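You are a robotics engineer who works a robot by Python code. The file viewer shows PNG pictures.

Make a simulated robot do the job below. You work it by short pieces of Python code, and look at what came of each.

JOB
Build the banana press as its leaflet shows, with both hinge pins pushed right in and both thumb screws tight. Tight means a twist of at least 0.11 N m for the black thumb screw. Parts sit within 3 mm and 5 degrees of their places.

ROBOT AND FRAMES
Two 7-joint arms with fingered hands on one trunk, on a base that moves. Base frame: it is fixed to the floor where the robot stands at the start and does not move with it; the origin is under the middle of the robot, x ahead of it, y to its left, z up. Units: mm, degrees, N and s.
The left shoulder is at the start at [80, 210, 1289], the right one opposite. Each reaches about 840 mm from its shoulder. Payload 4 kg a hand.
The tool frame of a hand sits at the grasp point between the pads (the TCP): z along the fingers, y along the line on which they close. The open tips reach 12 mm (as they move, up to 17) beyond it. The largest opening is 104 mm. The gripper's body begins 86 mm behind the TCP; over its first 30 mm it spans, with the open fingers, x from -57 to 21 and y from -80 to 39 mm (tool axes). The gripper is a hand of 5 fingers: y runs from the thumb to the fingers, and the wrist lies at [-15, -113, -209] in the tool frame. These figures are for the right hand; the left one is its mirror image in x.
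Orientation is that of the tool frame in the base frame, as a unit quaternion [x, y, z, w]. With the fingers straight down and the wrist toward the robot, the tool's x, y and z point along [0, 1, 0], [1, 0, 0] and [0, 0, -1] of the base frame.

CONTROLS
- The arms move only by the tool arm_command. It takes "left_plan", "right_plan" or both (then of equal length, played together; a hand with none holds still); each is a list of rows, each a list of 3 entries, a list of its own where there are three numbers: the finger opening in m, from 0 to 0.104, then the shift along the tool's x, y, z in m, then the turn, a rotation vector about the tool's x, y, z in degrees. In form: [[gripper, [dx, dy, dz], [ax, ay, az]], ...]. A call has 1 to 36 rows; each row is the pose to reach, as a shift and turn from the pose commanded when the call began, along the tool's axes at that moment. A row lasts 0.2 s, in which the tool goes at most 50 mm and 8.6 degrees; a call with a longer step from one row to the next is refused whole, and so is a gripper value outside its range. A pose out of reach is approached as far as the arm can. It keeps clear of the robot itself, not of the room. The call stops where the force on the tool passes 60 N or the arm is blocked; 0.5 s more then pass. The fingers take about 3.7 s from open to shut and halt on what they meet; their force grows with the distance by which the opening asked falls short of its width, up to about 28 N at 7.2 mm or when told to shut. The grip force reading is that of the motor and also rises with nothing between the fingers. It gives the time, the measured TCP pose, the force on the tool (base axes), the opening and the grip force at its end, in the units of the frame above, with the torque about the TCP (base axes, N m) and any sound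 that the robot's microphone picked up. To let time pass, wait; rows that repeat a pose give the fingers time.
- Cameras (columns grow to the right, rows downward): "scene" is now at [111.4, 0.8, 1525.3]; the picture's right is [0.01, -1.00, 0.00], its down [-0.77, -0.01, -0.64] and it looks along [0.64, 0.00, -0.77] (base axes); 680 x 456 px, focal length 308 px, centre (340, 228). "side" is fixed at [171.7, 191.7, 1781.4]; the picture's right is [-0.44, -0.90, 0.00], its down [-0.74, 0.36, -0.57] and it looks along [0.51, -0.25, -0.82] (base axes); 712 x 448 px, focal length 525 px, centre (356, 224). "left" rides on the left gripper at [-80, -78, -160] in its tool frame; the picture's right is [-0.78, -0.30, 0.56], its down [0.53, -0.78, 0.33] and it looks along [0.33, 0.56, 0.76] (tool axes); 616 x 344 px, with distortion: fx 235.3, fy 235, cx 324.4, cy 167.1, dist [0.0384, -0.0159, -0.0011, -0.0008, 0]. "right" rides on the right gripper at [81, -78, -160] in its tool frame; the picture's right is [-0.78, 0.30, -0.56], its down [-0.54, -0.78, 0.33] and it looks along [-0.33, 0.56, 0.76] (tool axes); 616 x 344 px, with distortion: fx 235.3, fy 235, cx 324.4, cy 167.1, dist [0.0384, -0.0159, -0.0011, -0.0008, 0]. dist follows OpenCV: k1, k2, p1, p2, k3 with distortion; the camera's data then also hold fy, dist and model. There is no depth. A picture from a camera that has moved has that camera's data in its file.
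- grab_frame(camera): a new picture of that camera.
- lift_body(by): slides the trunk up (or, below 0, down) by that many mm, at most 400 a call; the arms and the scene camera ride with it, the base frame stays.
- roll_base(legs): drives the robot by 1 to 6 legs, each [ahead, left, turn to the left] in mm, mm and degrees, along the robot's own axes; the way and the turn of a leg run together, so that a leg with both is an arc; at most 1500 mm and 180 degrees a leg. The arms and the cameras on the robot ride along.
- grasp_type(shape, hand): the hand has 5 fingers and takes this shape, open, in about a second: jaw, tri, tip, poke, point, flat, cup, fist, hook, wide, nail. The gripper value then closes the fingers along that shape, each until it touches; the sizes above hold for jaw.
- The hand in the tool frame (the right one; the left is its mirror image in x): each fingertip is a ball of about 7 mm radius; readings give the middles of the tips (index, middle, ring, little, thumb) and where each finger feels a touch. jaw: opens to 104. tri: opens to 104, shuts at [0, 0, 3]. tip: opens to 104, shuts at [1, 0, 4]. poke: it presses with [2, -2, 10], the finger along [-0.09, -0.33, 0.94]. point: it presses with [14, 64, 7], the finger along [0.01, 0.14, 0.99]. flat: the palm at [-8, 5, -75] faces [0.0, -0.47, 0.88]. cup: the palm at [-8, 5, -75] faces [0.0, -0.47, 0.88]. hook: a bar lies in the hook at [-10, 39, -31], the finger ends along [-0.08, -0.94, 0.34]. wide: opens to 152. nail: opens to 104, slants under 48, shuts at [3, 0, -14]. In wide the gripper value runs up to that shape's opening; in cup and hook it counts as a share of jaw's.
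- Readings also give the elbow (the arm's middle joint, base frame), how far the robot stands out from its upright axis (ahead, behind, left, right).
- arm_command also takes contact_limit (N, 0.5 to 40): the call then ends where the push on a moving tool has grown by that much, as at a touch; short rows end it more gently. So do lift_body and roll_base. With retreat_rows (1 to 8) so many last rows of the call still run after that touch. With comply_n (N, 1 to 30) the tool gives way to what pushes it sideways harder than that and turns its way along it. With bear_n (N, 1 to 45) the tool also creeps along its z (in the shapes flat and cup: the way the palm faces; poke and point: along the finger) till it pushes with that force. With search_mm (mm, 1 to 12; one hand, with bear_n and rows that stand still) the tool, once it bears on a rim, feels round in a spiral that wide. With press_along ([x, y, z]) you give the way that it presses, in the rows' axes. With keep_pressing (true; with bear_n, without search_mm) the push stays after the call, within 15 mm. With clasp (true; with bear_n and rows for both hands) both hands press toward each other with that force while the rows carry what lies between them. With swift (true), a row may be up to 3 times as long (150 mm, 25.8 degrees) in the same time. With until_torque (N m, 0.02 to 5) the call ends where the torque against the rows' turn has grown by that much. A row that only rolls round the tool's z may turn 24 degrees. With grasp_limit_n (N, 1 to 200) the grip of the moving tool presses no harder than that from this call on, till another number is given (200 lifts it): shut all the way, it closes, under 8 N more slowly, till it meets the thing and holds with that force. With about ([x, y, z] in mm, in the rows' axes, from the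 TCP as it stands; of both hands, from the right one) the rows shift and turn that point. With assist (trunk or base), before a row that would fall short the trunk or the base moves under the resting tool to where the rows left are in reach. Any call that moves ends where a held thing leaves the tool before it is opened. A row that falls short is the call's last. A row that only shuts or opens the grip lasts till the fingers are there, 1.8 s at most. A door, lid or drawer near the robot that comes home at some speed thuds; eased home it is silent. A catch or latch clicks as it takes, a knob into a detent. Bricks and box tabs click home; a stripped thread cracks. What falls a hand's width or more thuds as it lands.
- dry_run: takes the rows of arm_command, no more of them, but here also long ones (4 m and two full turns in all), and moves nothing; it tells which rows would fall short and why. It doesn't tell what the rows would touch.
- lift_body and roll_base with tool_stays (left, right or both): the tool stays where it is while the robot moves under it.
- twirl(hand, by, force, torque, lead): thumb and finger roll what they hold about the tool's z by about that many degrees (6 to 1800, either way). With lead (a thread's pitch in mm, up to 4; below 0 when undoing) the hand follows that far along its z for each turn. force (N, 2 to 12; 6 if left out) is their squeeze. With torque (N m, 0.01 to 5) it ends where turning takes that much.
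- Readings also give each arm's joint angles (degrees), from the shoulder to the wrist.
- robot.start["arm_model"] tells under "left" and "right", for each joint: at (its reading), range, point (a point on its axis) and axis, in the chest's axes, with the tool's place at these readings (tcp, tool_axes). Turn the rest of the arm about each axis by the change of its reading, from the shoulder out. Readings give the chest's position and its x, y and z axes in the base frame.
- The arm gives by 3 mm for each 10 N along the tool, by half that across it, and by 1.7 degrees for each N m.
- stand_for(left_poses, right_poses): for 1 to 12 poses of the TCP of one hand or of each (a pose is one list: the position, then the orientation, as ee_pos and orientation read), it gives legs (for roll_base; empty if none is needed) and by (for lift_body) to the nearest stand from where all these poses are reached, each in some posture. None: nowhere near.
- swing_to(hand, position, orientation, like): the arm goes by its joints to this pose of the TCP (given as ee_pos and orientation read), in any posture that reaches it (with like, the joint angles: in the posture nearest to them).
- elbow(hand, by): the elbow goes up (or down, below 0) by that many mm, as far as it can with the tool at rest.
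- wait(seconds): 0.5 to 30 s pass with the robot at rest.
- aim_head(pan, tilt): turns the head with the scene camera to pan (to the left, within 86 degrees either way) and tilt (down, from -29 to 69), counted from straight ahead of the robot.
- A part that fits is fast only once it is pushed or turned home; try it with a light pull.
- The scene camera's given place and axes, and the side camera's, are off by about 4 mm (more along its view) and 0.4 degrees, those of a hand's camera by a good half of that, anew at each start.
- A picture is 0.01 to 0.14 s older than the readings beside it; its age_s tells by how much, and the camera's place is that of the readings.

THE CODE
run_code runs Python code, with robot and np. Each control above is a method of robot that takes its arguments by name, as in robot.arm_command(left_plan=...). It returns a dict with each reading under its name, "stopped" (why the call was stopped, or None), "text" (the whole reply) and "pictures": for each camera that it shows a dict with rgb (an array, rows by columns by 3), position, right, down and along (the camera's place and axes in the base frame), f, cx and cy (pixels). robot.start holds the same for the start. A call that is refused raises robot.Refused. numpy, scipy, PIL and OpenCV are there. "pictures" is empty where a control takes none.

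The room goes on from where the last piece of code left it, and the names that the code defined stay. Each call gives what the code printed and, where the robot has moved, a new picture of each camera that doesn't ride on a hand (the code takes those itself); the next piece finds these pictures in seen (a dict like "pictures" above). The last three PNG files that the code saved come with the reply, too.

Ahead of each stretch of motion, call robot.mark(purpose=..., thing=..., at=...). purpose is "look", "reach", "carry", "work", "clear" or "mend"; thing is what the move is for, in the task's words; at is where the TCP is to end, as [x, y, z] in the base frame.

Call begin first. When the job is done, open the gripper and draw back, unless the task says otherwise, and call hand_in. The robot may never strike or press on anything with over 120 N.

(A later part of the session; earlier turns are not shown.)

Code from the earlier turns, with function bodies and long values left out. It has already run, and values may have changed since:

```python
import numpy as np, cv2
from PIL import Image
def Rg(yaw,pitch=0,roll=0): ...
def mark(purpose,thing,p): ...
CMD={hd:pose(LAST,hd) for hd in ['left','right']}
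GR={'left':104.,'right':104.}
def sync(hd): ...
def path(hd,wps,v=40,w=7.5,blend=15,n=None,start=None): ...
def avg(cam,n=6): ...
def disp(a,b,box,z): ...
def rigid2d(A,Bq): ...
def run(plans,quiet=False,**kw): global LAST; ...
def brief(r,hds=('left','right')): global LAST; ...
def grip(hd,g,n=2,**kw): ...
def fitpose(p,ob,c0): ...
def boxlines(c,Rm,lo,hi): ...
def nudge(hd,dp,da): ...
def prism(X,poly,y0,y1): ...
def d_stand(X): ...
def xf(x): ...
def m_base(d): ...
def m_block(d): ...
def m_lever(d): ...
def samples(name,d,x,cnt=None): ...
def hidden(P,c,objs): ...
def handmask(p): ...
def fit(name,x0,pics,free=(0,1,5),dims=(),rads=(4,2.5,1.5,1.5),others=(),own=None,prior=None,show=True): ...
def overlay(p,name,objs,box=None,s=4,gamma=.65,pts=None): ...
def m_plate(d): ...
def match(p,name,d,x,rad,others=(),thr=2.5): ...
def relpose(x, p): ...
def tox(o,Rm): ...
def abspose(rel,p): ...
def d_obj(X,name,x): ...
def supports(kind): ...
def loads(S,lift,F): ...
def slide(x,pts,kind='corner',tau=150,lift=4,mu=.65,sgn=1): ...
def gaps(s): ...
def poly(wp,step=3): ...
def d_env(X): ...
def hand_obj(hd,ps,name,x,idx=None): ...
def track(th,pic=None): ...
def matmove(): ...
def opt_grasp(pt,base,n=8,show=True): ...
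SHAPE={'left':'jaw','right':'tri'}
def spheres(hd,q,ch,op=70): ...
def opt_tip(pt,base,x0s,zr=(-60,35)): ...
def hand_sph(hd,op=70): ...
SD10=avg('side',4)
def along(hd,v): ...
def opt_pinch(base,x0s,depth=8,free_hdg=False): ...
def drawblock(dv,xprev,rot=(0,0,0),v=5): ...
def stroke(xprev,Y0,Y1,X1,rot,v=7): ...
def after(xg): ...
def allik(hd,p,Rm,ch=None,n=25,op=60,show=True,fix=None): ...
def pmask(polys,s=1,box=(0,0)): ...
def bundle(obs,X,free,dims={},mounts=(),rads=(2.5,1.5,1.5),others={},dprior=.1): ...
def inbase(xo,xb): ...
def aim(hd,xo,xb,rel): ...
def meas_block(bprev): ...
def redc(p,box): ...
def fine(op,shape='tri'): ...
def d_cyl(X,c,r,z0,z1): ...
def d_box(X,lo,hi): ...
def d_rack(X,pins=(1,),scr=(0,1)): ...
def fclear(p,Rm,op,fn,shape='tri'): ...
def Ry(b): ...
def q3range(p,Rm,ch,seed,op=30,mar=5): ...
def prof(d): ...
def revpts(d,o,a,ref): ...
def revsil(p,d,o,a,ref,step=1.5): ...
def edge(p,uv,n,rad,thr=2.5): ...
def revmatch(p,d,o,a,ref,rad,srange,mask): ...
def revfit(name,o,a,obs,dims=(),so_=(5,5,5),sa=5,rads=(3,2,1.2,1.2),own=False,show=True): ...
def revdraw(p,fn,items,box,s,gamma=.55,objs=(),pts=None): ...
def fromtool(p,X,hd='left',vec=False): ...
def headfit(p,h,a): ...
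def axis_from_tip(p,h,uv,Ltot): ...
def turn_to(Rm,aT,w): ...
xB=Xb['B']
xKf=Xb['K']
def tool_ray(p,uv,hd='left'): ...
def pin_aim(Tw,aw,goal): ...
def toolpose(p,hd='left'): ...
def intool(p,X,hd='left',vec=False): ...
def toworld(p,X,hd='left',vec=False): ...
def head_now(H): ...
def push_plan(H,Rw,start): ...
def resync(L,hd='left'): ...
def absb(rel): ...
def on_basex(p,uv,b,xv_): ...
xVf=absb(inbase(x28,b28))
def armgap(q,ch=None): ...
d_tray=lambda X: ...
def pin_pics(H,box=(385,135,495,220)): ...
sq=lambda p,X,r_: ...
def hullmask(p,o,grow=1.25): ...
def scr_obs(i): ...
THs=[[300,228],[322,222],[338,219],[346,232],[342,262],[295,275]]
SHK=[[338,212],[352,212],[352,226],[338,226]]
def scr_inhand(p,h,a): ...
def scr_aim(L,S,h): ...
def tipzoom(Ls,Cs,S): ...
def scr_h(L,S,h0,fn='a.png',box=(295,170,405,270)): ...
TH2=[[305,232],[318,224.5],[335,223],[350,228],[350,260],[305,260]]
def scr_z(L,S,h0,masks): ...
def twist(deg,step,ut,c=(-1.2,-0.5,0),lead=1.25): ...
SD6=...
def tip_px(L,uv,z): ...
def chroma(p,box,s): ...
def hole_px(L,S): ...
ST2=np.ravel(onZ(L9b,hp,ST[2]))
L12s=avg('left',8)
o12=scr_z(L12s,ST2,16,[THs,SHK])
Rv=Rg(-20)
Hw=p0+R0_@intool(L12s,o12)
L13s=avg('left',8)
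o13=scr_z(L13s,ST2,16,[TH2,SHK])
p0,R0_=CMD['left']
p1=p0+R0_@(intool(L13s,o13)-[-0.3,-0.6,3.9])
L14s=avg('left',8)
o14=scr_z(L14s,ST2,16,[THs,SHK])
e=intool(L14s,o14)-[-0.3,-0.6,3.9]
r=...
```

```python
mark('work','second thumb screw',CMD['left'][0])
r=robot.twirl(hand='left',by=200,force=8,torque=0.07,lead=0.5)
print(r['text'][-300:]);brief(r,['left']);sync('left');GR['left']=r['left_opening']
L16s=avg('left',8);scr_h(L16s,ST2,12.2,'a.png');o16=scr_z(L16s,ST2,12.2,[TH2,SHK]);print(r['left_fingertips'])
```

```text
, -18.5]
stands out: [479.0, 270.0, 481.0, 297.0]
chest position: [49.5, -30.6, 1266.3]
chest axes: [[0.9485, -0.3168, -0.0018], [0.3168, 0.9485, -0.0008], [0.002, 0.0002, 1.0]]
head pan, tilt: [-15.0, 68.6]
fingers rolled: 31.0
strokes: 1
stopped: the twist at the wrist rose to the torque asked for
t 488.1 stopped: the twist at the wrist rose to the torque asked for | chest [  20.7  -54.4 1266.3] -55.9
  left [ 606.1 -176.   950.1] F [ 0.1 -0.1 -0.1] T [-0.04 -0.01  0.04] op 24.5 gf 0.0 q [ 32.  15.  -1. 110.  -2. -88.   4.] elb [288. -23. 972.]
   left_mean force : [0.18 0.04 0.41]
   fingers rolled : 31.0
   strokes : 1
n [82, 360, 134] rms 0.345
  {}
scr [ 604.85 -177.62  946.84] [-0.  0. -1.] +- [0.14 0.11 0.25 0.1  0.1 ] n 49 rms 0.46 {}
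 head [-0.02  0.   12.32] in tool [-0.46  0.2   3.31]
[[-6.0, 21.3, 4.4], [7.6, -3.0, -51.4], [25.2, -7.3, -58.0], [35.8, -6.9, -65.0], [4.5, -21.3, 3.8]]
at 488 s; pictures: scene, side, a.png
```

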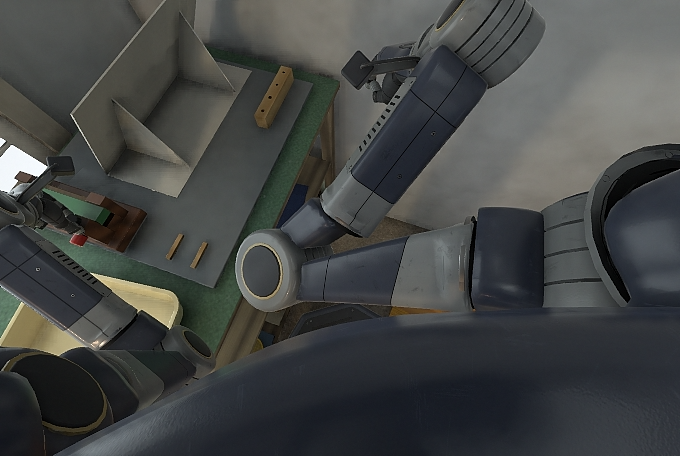

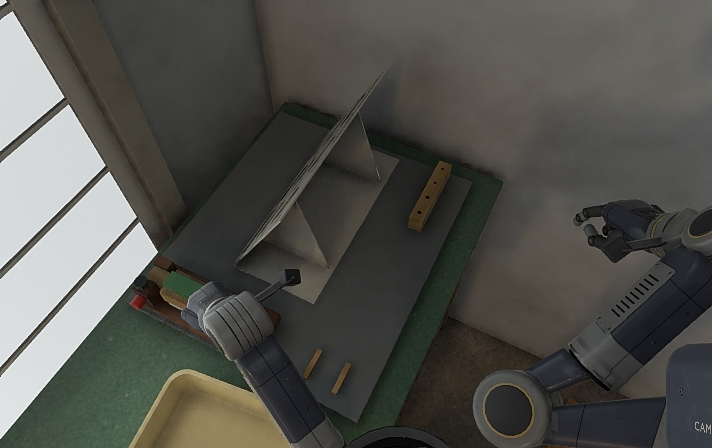

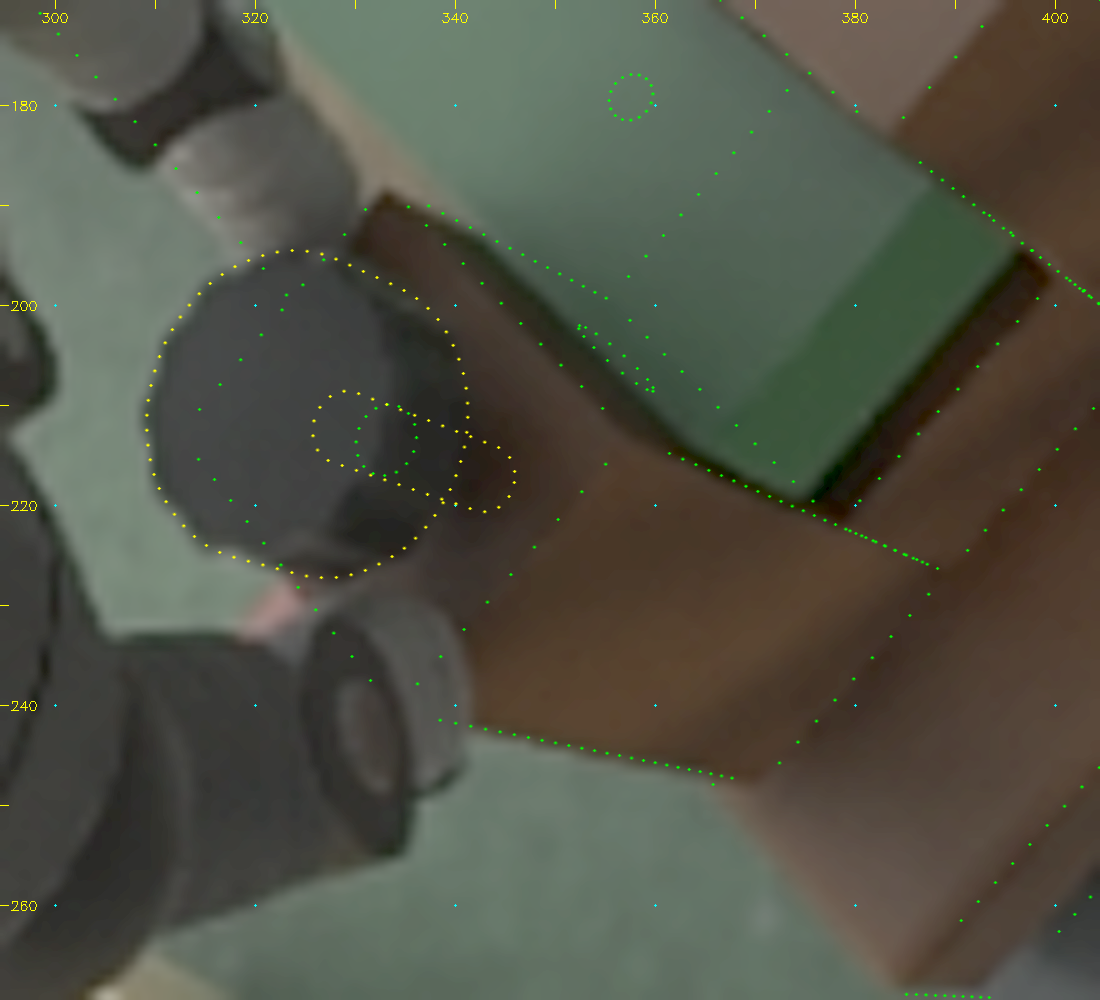

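```python
p0,R0_=CMD['left'];p1=p0+R0_@np.array([0.2,0.5,-0.4])
r=run({'left':[(p1,R0_,31),(p1,R0_,14),(p1,R0_,14)]})
print(r['left_fingertips'],r.get('left_touch'))
L17s=avg('left',8);scr_h(L17s,ST2,12.2,'a.png');o17=scr_z(L17s,ST2,12.2,[THs,SHK])
```

```text
off left [-0.4 -0.2 -0.6] [-0.1 -0.1  0.2]
t 489.8 stopped: None | chest [  20.8  -54.3 1266.3] -55.9
  left [ 606.2 -176.2  949.9] F [-0.2  0.9 -0.3] T [-0.03 -0.09  0.07] op 18.1 gf 19.8 q [ 32.  14.  -1. 110.  -2. -87.   4.] elb [286. -25. 972.]
   left_mean force : [0.2  0.13 0.05]
   left_touch : [[-2.1, 17.4, 10.5], None, None, None, [0.0, -13.4, 4.1]]
[[0.1, 17.3, 3.7], [8.7, -3.4, -53.4], [24.7, -7.8, -60.4], [35.8, -8.0, -66.3], [-0.1, -17.1, 3.1]] [[-2.1, 17.4, 10.5], None, None, None, [0.0, -13.4, 4.1]]
n [82, 342, 134] rms 0.347
  {}
scr [ 604.87 -177.63  947.23] [-0. -0. -1.] +- [0.14 0.12 0.25 0.1  0.1 ] n 44 rms 0.45 {}
 head [-0.    0.   12.71] in tool [-0.44  0.02  2.88]
at 490 s; pictures: scene, side, a.png
```

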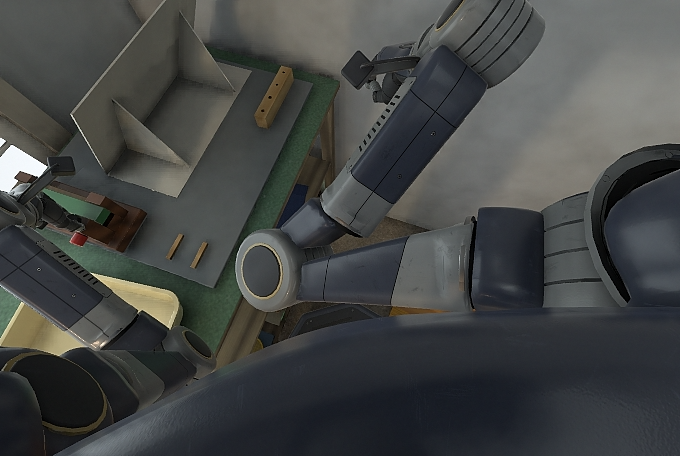

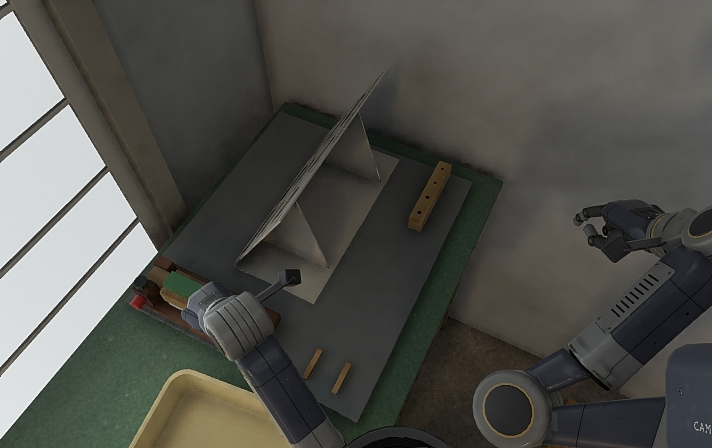

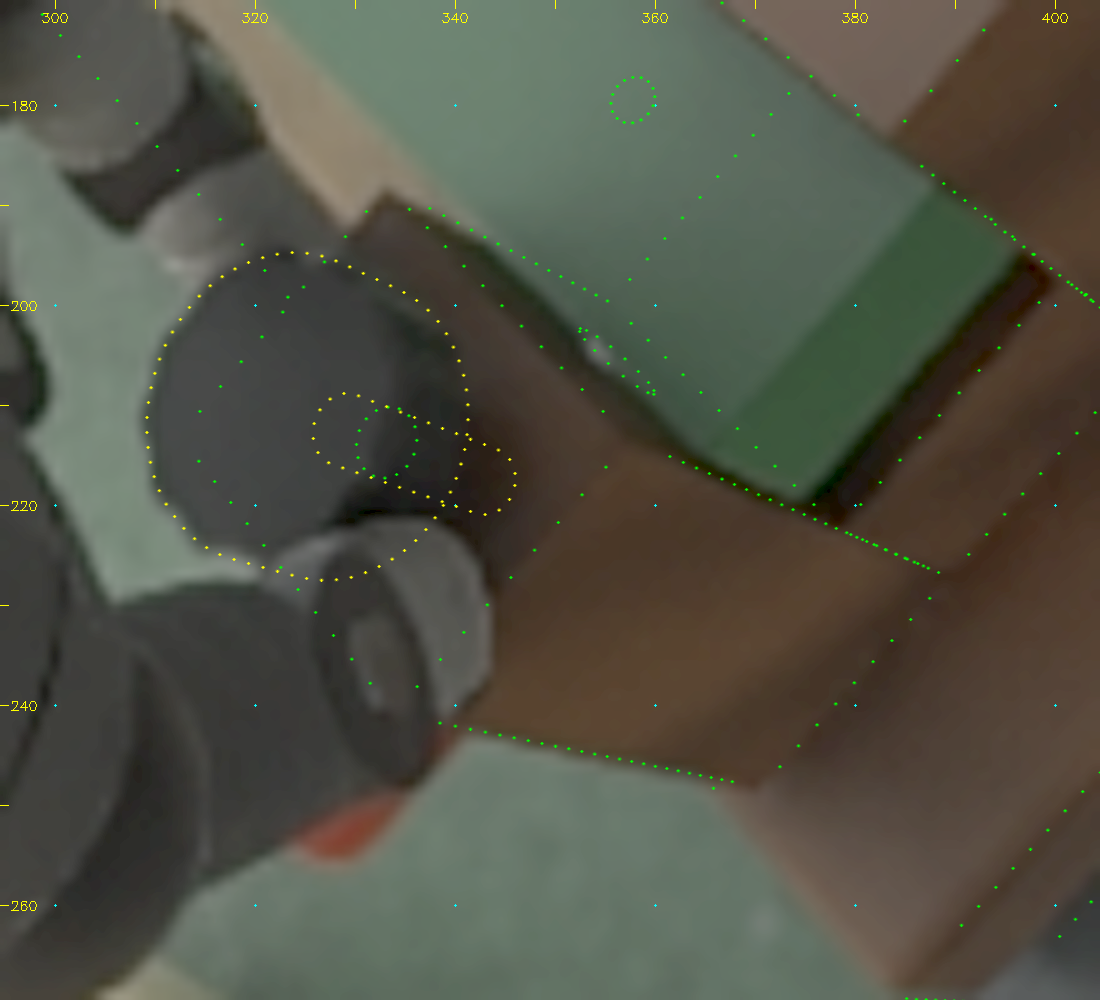

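```python
p0,R0_=CMD['left'];p1=p0+R0_@np.array([-0.2,0.3,-1.9])
r=run({'left':[(p0+[0,0,.5],R0_,28),(p1,R0_,28),(p1,R0_,13),(p1,R0_,13)]})
print(r['left_fingertips'],r.get('left_touch'))
L17s=avg('left',8);scr_h(L17s,ST2,12.2,'a.png');o17=scr_z(L17s,ST2,12.2,[THs,SHK])
tc=r.get('left_touch')
if tc and tc[0] and tc[4] and max(tc[0][2],tc[4][2])<6.5:
    r=twist(36,1.5,0.11)
    L18s=avg('left',8);scr_h(L18s,ST2,12.2,'b.png')
    ims=[]
    for p in (L16s,L17s,L18s):
        overlay(p,'c.png',[],(305,190,350,235),14,gamma=.4);ims.append(np.array(Image.open('c.png')))
    Image.fromarray(np.hstack(ims)).save('c.png')
```

```text
off left [-2.4 -4.5 -0.7] [-0.1  0.1 -0.4]
t 492.1 stopped: None | chest [  19.7  -55.5 1265.8] -55.9
  left [ 604.5 -180.8  951.7] F [-2.6 -5.4 -0.3] T [-0.02  0.   -0.12] op 16.6 gf 20.3 q [ 32.  15.  -1. 110.  -2. -88.   4.] elb [288. -25. 973.]
   left_mean force : [-1.17 -2.55 -0.02]
   left_touch : [[-0.5, 10.7, 4.3], None, None, None, [2.7, -13.2, 2.6]]
[[-0.9, 13.2, 2.9], [7.5, -3.5, -53.9], [24.7, -7.8, -60.4], [36.1, -8.5, -66.6], [2.5, -16.5, 2.6]] [[-0.5, 10.7, 4.3], None, None, None, [2.7, -13.2, 2.6]]
n [83, 315, 128] rms 0.351
  {}
scr [ 604.9  -177.73  946.58] [-0.  0. -1.] +- [0.14 0.11 0.26 0.1  0.1 ] n 39 rms 0.51 {}
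 head [ 0.03 -0.1  12.06] in tool [ 3.36 -0.38  5.04]
  off left [-1.5 -3.5  0.3] [ 0.1  0.3 19.5]
t 495.6 stopped: stopped in row 12 (left hand): the torque grew by the amount asked; the commanded pose is now the measured one | chest [  18.3  -54.5 1266.5] -55.9
  left [ 605.7 -180.5  952.6] F [-4.9 -2.6  0.7] T [-0.02  0.03  0.01] op 17.6 gf 23.1 q [ 36.  17.   1. 108.  11. -89. -15.] elb [299. -24. 975.]
   left_touch : [[0.3, 11.0, 3.2], None, None, None, [-0.9, -13.7, 3.1]]
   stopped in row 12 (left hand) : the torque grew by the amount asked; the commanded pose is now the measured one
turned [ 0.3  0.1 16.5] [-0.8, 14.1, 4.1] [-1.2, -16.3, 2.8]
7.6, -32.2, 1266.5]
chest axes: [[0.9483, -0.3172, -0.002], [0.3172, 0.9483, 0.0002], [0.0018, -0.0008, 1.0]]
head pan, tilt: [-15.0, 68.6]
stopped in row 12 (left hand): the torque grew by the amount asked; the commanded pose is now the measured one
n [17, 274, 47] rms 0.325
  {}
at 496 s; pictures: scene, side, a.png, b.png, c.png
```

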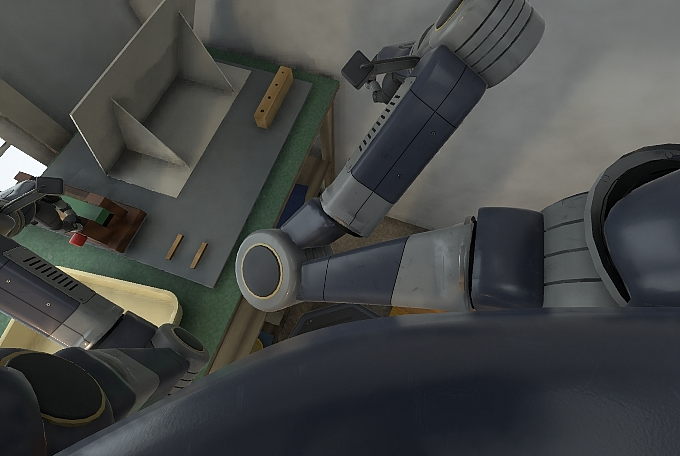

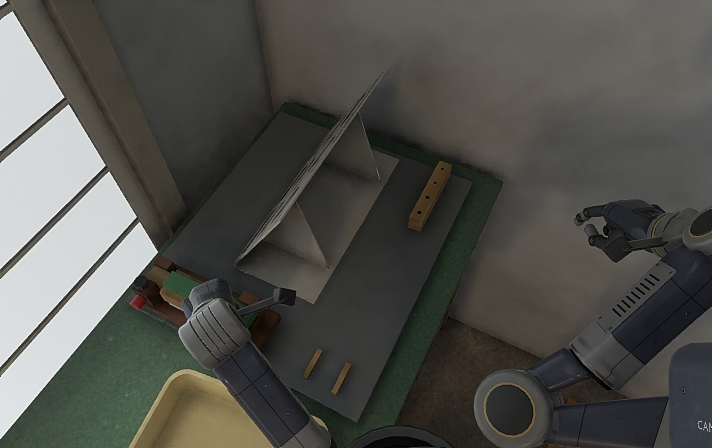

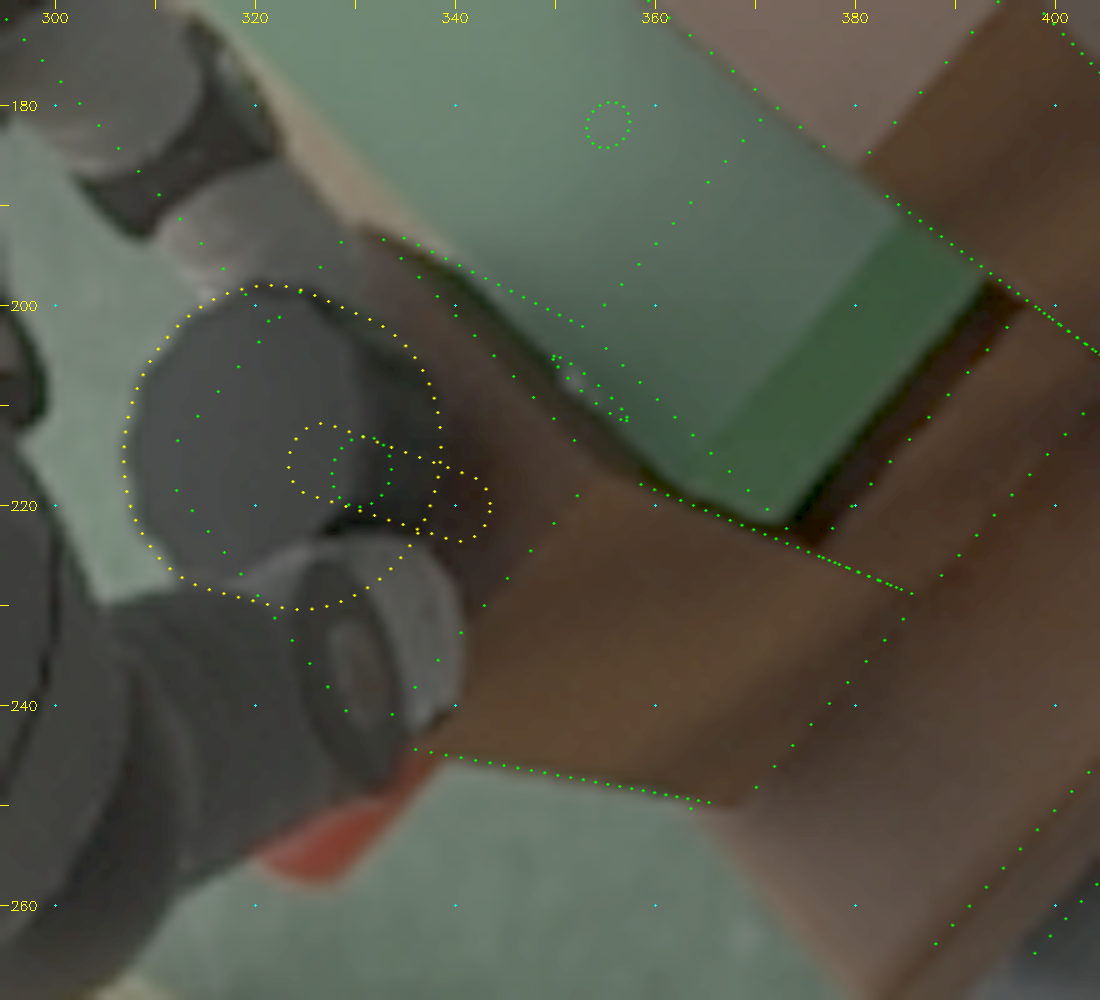

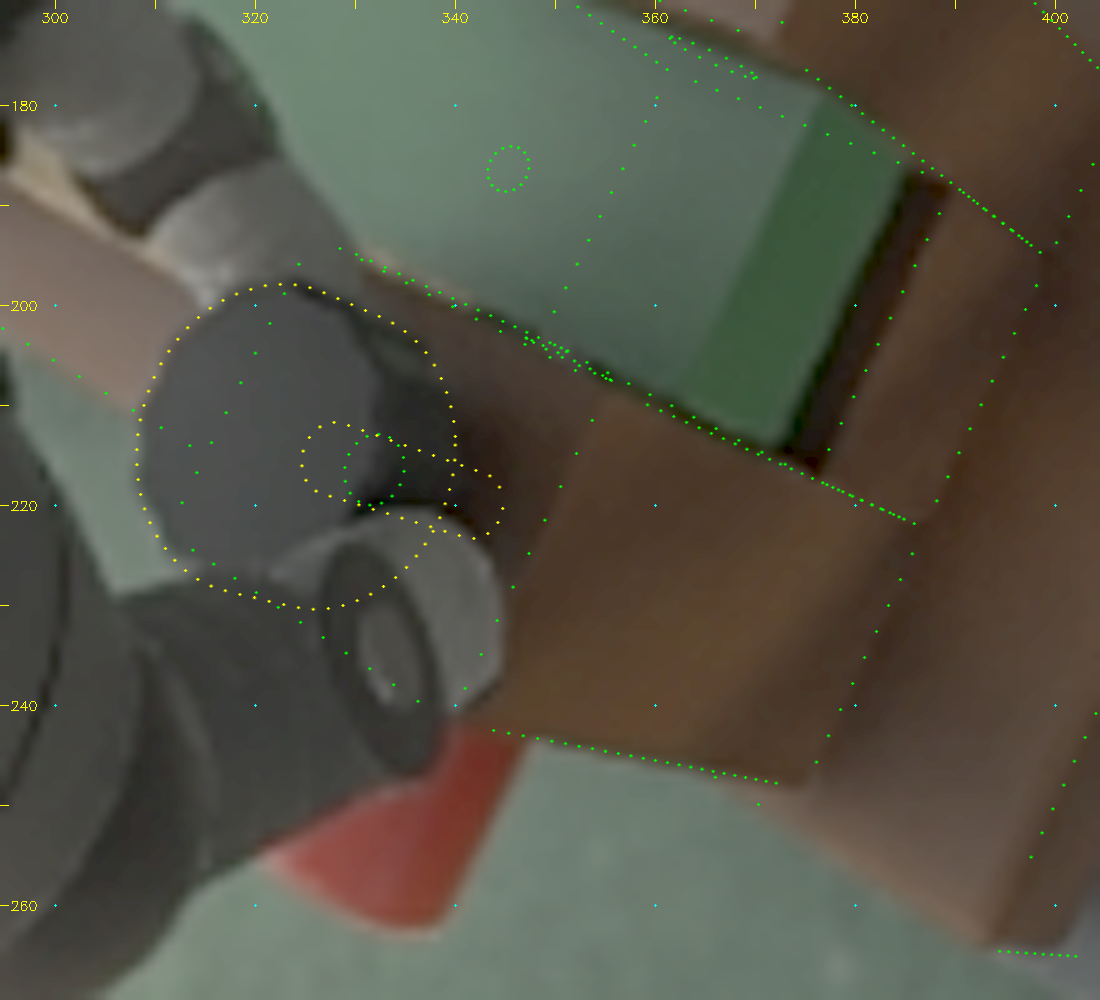

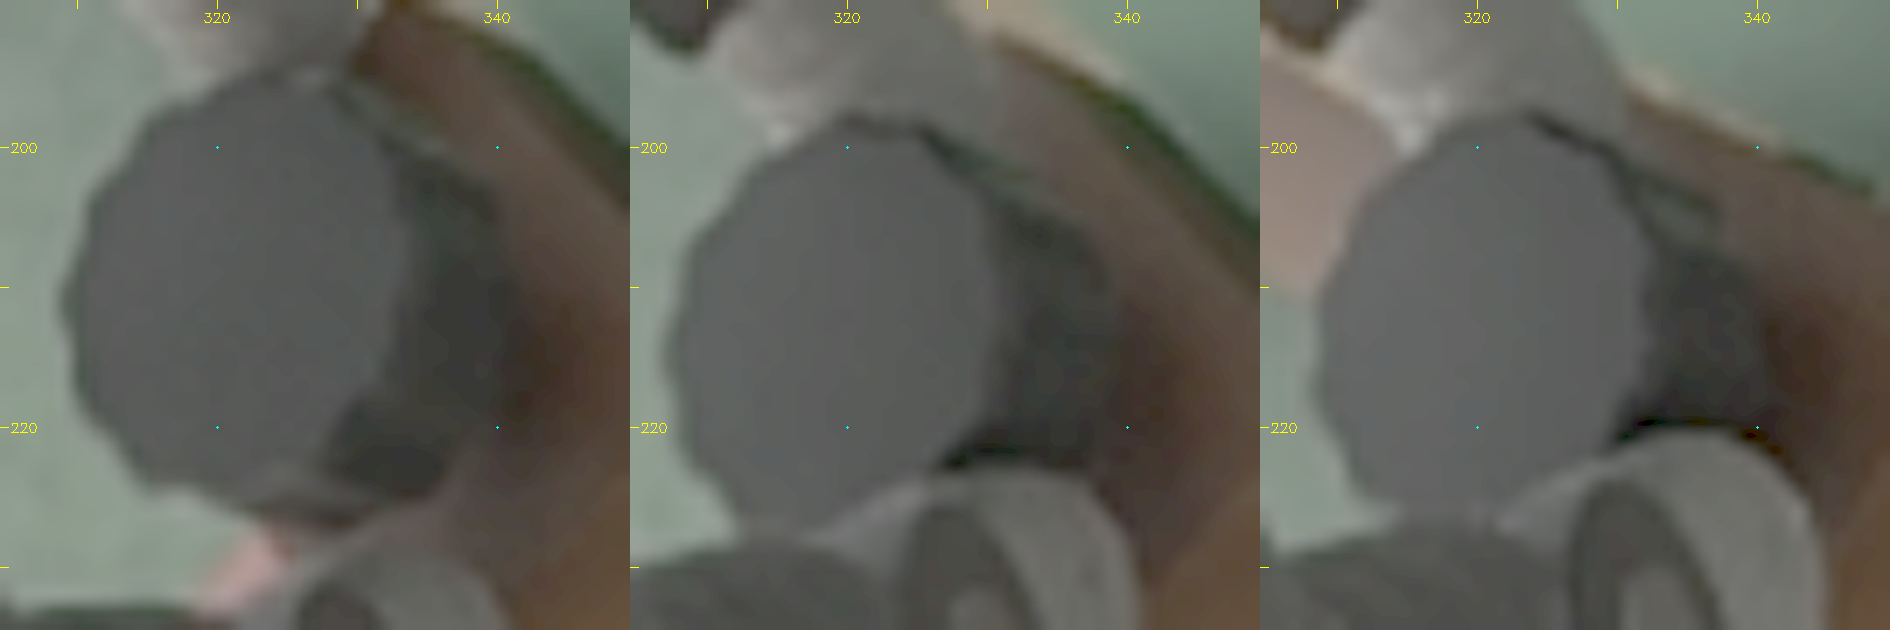

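```python
o18=scr_z(L18s,ST2,12.2,[THs,SHK]);c_=intool(L18s,o18)
r=twist(30,1.5,0.15,c=(c_[0],c_[1],0));print(r.get('left_touch'))
L19s=avg('left',8);scr_h(L19s,ST2,12.2,'b.png');o19=scr_z(L19s,ST2,12.2,[THs,SHK])
ims=[]
for p in (L16s,L18s,L19s):
    overlay(p,'c.png',[],(300,190,345,235),14,gamma=.4);ims.append(np.array(Image.open('c.png')))
Image.fromarray(np.hstack(ims)).save('c.png')
```

```text
scr [ 604.89 -177.76  946.66] [-0.  0. -1.] +- [0.15 0.11 0.26 0.1  0.1 ] n 40 rms 0.52 {}
 head [ 0.02 -0.13 12.14] in tool [ 2.17 -0.92  5.01]
  off left [ 0.8 -0.3  0.1] [-0.   0.1 27.5]
t 496.8 stopped: stopped in row 4 (left hand): the torque grew by the amount asked; the commanded pose is now the measured one | chest [  18.7  -54.7 1266.5] -55.9
  left [ 605.4 -180.2  952.6] F [-3.3 -4.9  0. ] T [-0.05 -0.04  0.  ] op 17.6 gf 25.4 q [ 37.  17.   1. 108.  13. -90. -18.] elb [299. -22. 976.]
   left_touch : [[-1.3, 10.7, 4.6], None, None, None, [-1.6, -13.2, 2.7]]
   stopped in row 4 (left hand) : the torque grew by the amount asked; the commanded pose is now the measured one
turned [ 0.  -0.   2.5] [-2.2, 15.2, 4.0] [-2.0, -16.9, 3.0]
.1, -32.1, 1266.5]
chest axes: [[0.9483, -0.3173, -0.0023], [0.3173, 0.9483, -0.0001], [0.0022, -0.0007, 1.0]]
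head pan, tilt: [-15.0, 68.6]
stopped in row 4 (left hand): the torque grew by the amount asked; the commanded pose is now the measured one
[[-1.3, 10.7, 4.6], None, None, None, [-1.6, -13.2, 2.7]]
n [12, 300, 50] rms 0.31
  {}
scr [ 604.89 -177.78  946.74] [-0.  0. -1.] +- [0.15 0.11 0.26 0.1  0.1 ] n 40 rms 0.54 {}
 head [ 0.02 -0.15 12.22] in tool [ 2.23 -0.47  5.21]
at 497 s; pictures: scene, side, b.png, c.png
```

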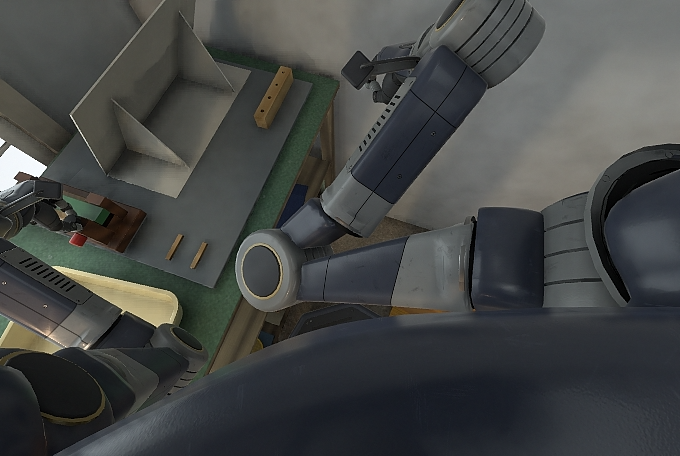

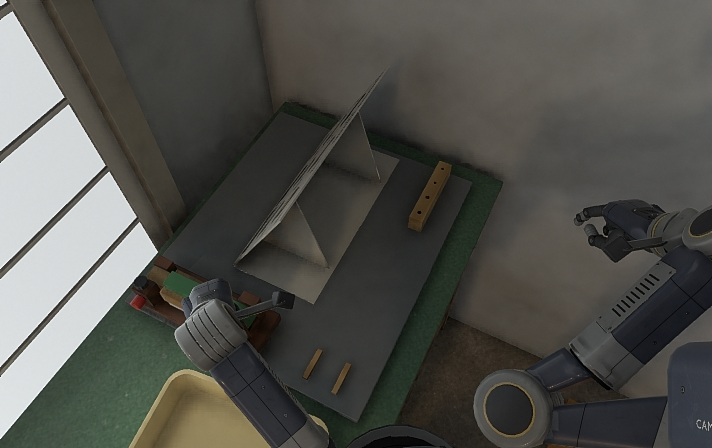

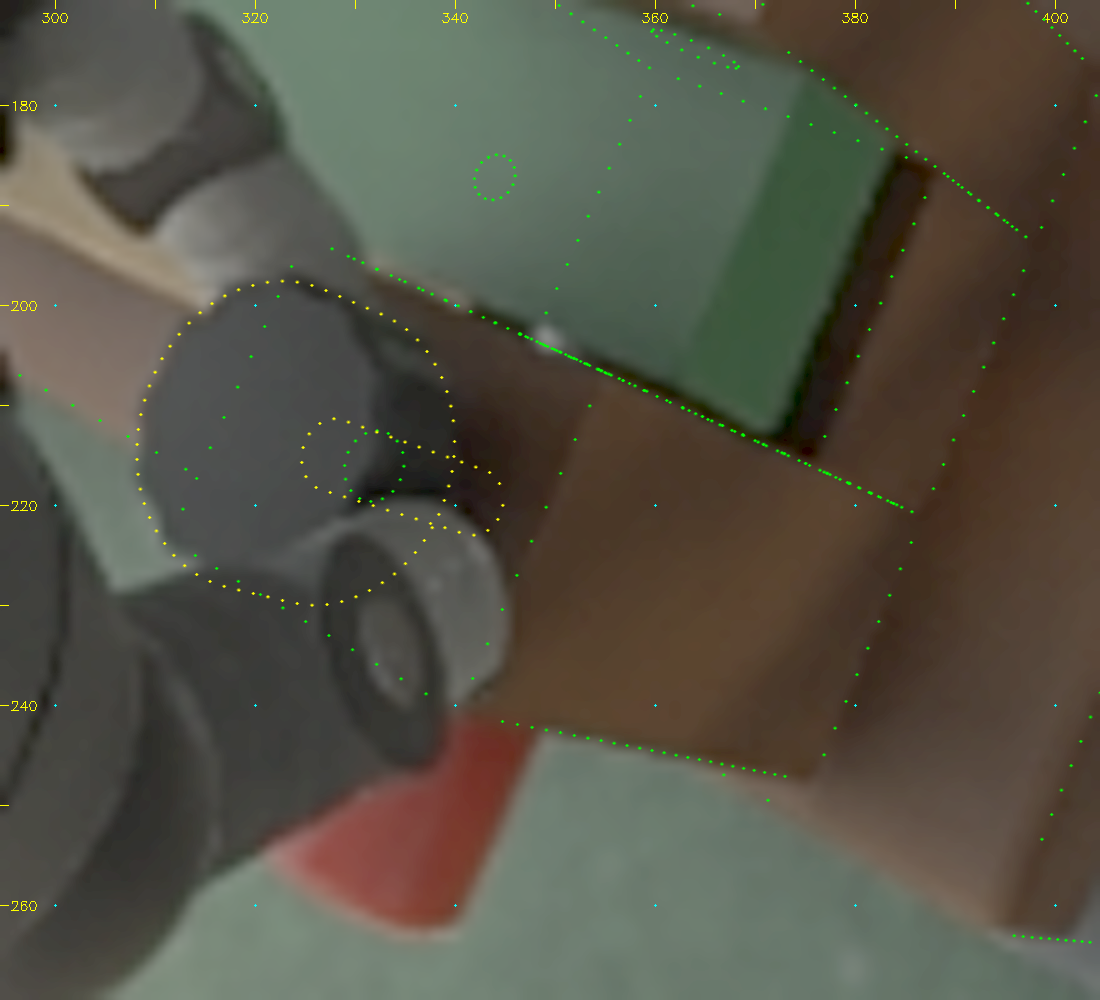

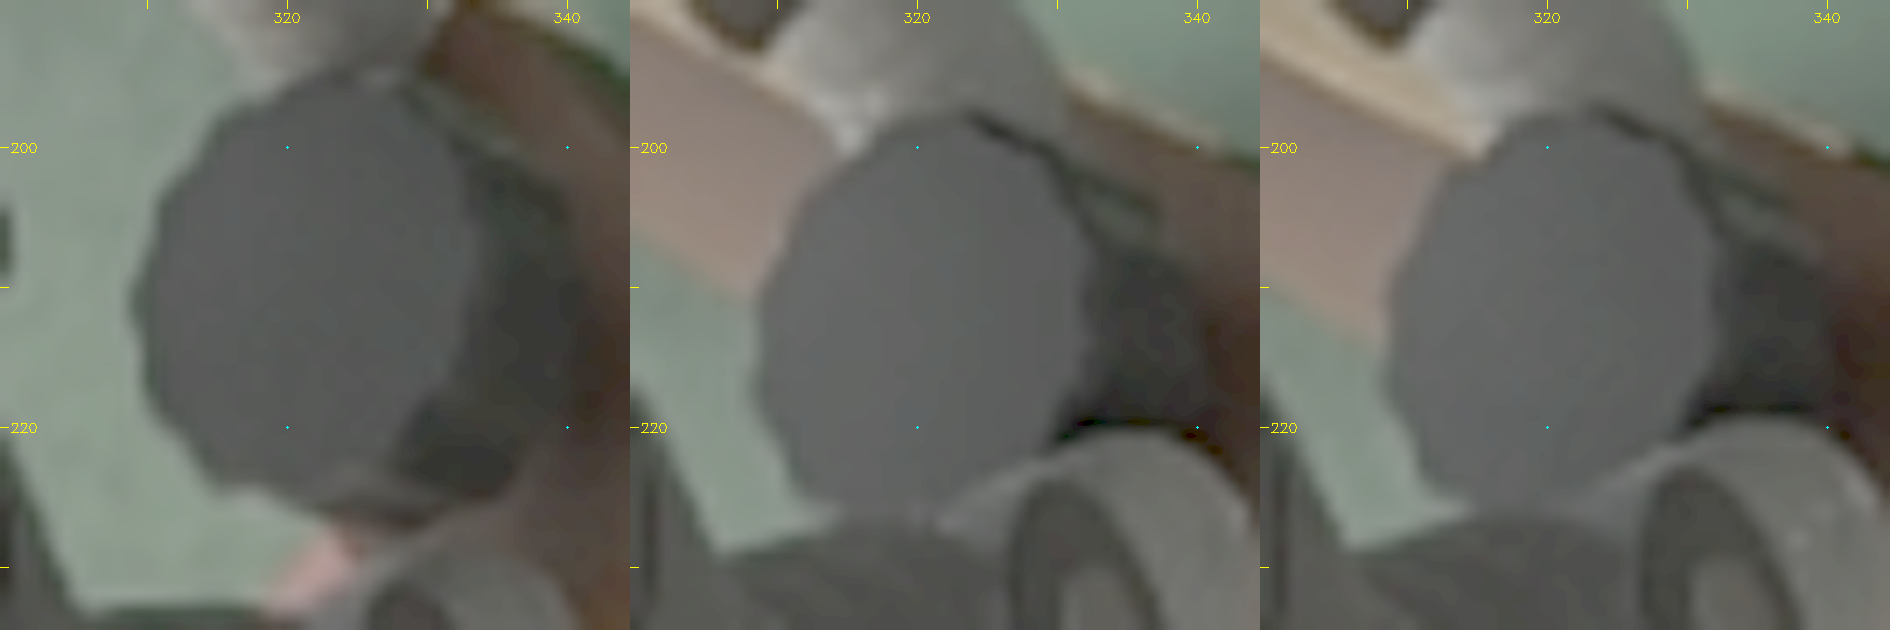

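```python
F_=fine(22,'tri');print(F_[np.argsort(-F_[:,2])[:8]].round(1))
SD=avg('side',8)
print('leaflet',disp(SD10,SD,(350,100,385,190),900)[3],'base far end',disp(SD6,SD,(128,255,175,310),900)[3])
print(xVf,xKf)
```

```text
[[ -8.5  18.    4.    7.5]
 [  8.5  18.    4.    7.5]
 [  0.  -18.    3.    8.5]
 [ -8.6  21.3   0.    7.6]
 [  8.6  21.3   0.    7.6]
 [ -0.2 -21.1  -2.2   8.9]
 [  8.7  24.6  -4.    7.8]
 [ -8.7  24.6  -4.    7.8]]
leaflet [-0.1 -0.1  0. ] base far end [0.1 0.1 0. ]
[ 679.156 -208.64   903.835   -0.065   -0.162   90.334] [ 775.767 -208.508  871.785    0.       0.      89.994]
at 497 s; pictures: none, as the robot has not moved
```

```python
sync('left');p0,R0_=CMD['left'];Rv=Rg(-15);hT=np.array([0,0.5,4.8]);pg=ST2+[0,0,12.2]+[1.0,1.0,0]-Rv@hT
fn=lambda X:np.min([d_obj(X,'base',xB),d_obj(X,'lever',xVf)],0)
print([round(fclear(pg+[0,0,dz],Rv,op,fn,'tri'),1) for dz,op in ((6,104),(6,60),(0,34),(0,20))])
mark('mend','second thumb screw',pg)
GR['left']=40;ps=[(p0,R0_,36)]+path('left',[(pg+[0,0,6],Rv,50)],w=9)
r=run({'left':ps})
r=robot.grasp_type(shape='tri',hand='left');brief(r,['left']);SHAPE['left']='tri';GR['left']=104;print(r['left_fingertips'])
L20s=avg('left',8);scr_h(L20s,ST2,12.2,'a.png');o20=scr_z(L20s,ST2,12.2,[SHK])
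p0,R0_=CMD['left'];p1=p0+R0_@(intool(L20s,ST2+[0,0,12.2])-hT)
r=run({'left':[(p1+[0,0,4],R0_,60),(p1,R0_,33),(p1,R0_,33)]});print(r['left_fingertips'])
L21s=avg('left',8);scr_h(L21s,ST2,12.2,'b.png');o21=scr_z(L21s,ST2,12.2,[TH2,SHK])
```

```text
[np.float64(23.6), np.float64(18.1), np.float64(6.3), np.float64(5.5)]
  off left [ 0.9  3.1 -0.3] [-0.1 -0.4  0. ]
t 499.5 stopped: None | chest [  19.6  -54.  1267.4] -55.9
  left [ 606.2 -173.4  957.2] F [-0.7  0.1 -0.5] T [ 0.03 -0.03 -0.04] op 49.2 gf 0.1 q [ 30.  15.  -1. 111.  -7. -90.   9.] elb [289. -26. 970.]
t 500.4 stopped: None | chest [  19.7  -53.9 1267.4] -55.9
  left [ 606.6 -173.   957.2] F [-0.4 -0.7  0.8] T [ 0.04 -0.    0.03] op 95.2 gf 0.1 q [ 31.  16.  -1. 111.  -6. -90.   9.] elb [290. -26. 972.]
[[-7.7, 57.5, 2.7], [9.2, 53.4, 5.0], [25.3, -6.8, -54.8], [37.1, -7.6, -61.8], [0.0, -59.1, 1.7]]
n [92, 362, 140] rms 0.367
  {}
scr [ 604.87 -177.72  947.03] [-0.  0. -1.] +- [0.14 0.11 0.26 0.1  0.1 ] n 54 rms 0.52 {}
 head [-0.   -0.09 12.51] in tool [-4.82  0.08 10.09]
  off left [ 0.8  3.5 -0.5] [ 0.1 -0.2  0. ]
t 503.8 stopped: None | chest [  19.7  -53.9 1267.4] -55.9
  left [ 604.6 -177.5  951.4] F [ 0.4 -0.4 -1.7] T [-0.02  0.03 -0.02] op 41.7 gf 0.1 q [ 30.  15.  -1. 110.  -7. -89.  10.] elb [288. -24. 971.]
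[[-8.1, 27.0, 3.6], [9.4, 27.3, 3.9], [25.3, -6.8, -54.8], [37.1, -7.6, -61.8], [0.0, -27.1, 3.0]]
n [114, 354, 129] rms 0.372
  {}
scr [ 604.89 -177.7   947.  ] [-0.  0. -1.] +- [0.14 0.11 0.25 0.1  0.1 ] n 47 rms 0.42 {}
 head [ 0.02 -0.07 12.48] in tool [0.29 0.77 5.05]
at 504 s; pictures: scene, side, a.png, b.png
```

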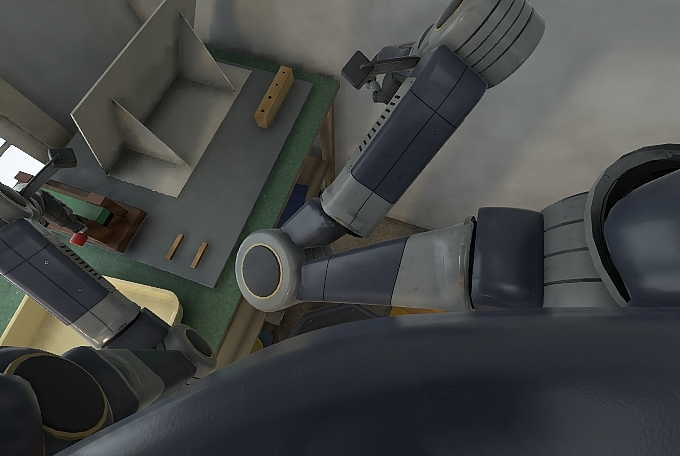

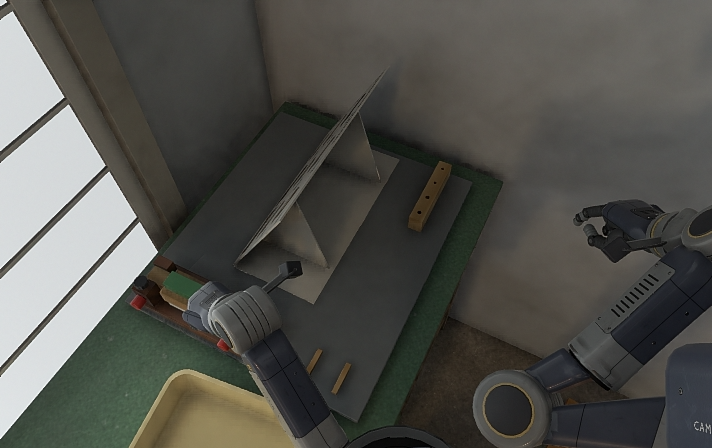

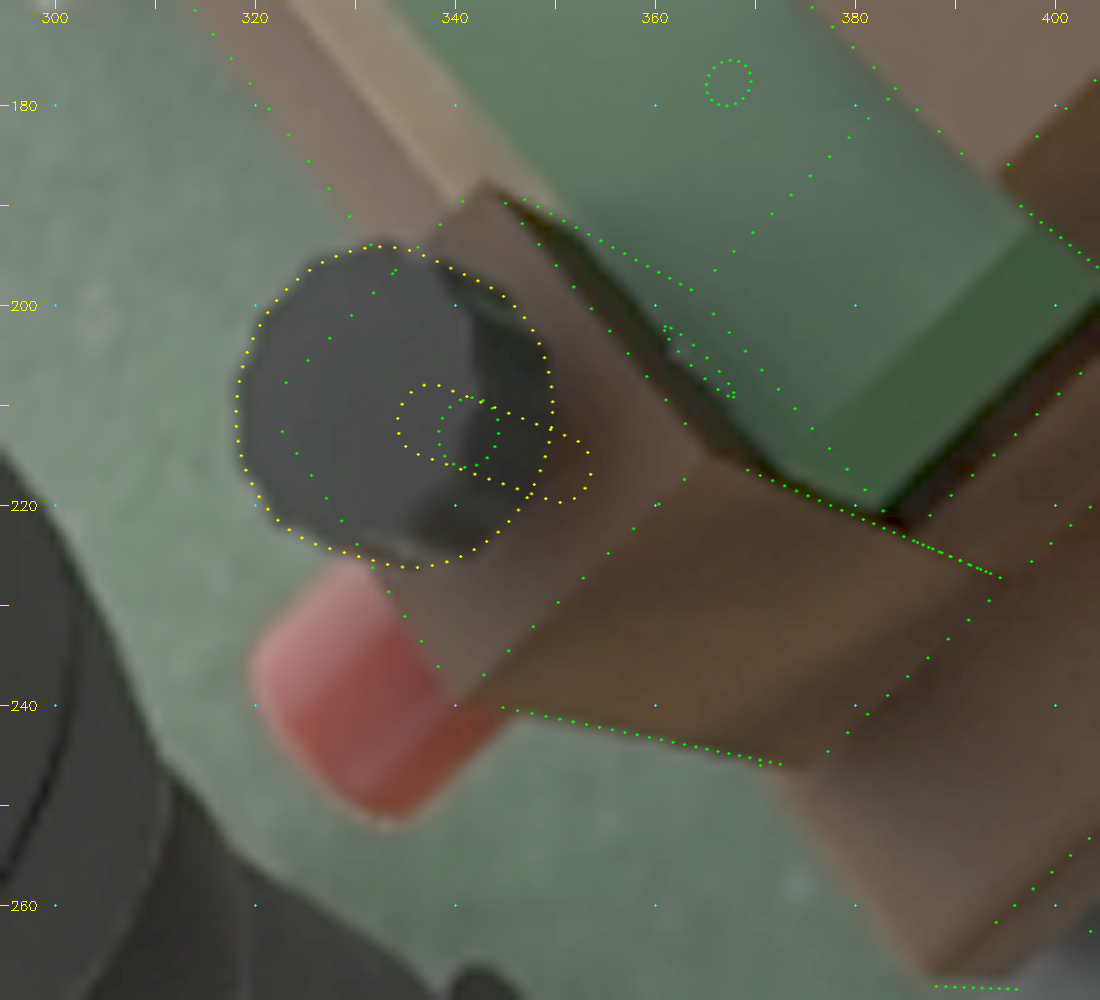

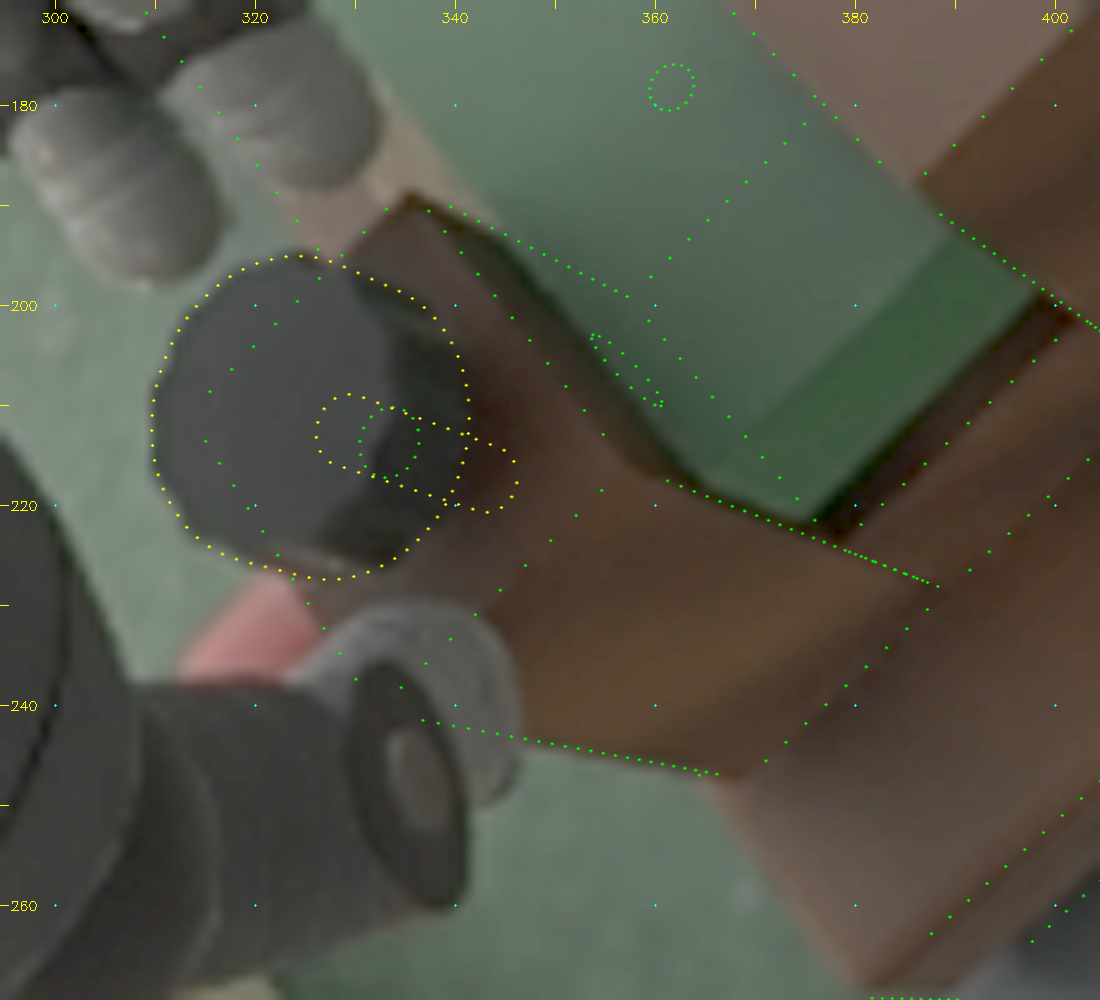

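```python
p0,R0_=CMD['left'];mark('work','second thumb screw',p0)
r=run({'left':[(p0,R0_,13)]*3});print(r['left_fingertips'],r.get('left_touch'))
L22s=avg('left',8);scr_h(L22s,ST2,12.2,'a.png');o22=scr_z(L22s,ST2,12.2,[THs,SHK])
```

```text
off left [-1.5  3.1  0.1] [ 0.1 -0.2 -0.1]
t 505.2 stopped: None | chest [  18.9  -54.1 1266. ] -55.9
  left [ 602.3 -177.9  952. ] F [-3.8  1.5 -0.2] T [ 0.02 -0.02 -0.05] op 20.5 gf 27.8 q [ 30.  15.  -1. 110.  -7. -89.  10.] elb [288. -24. 971.]
   left_mean force : [-2.69  0.83  0.24]
   left_touch : [[-6.0, 11.9, 2.8], [7.9, 10.9, 2.2], None, None, [0.2, -9.9, 1.7]]
[[-8.2, 15.5, 2.7], [10.4, 14.5, 2.1], [24.9, -6.8, -62.6], [36.1, -8.6, -68.6], [0.2, -14.8, 2.5]] [[-6.0, 11.9, 2.8], [7.9, 10.9, 2.2], None, None, [0.2, -9.9, 1.7]]
n [114, 358, 130] rms 0.38
  {}
scr [ 604.88 -177.66  947.27] [-0. -0. -1.] +- [0.14 0.11 0.26 0.1  0.1 ] n 47 rms 0.35 {}
 head [ 0.01 -0.03 12.75] in tool [0.66 2.31 4.92]
at 505 s; pictures: scene, side, a.png
```

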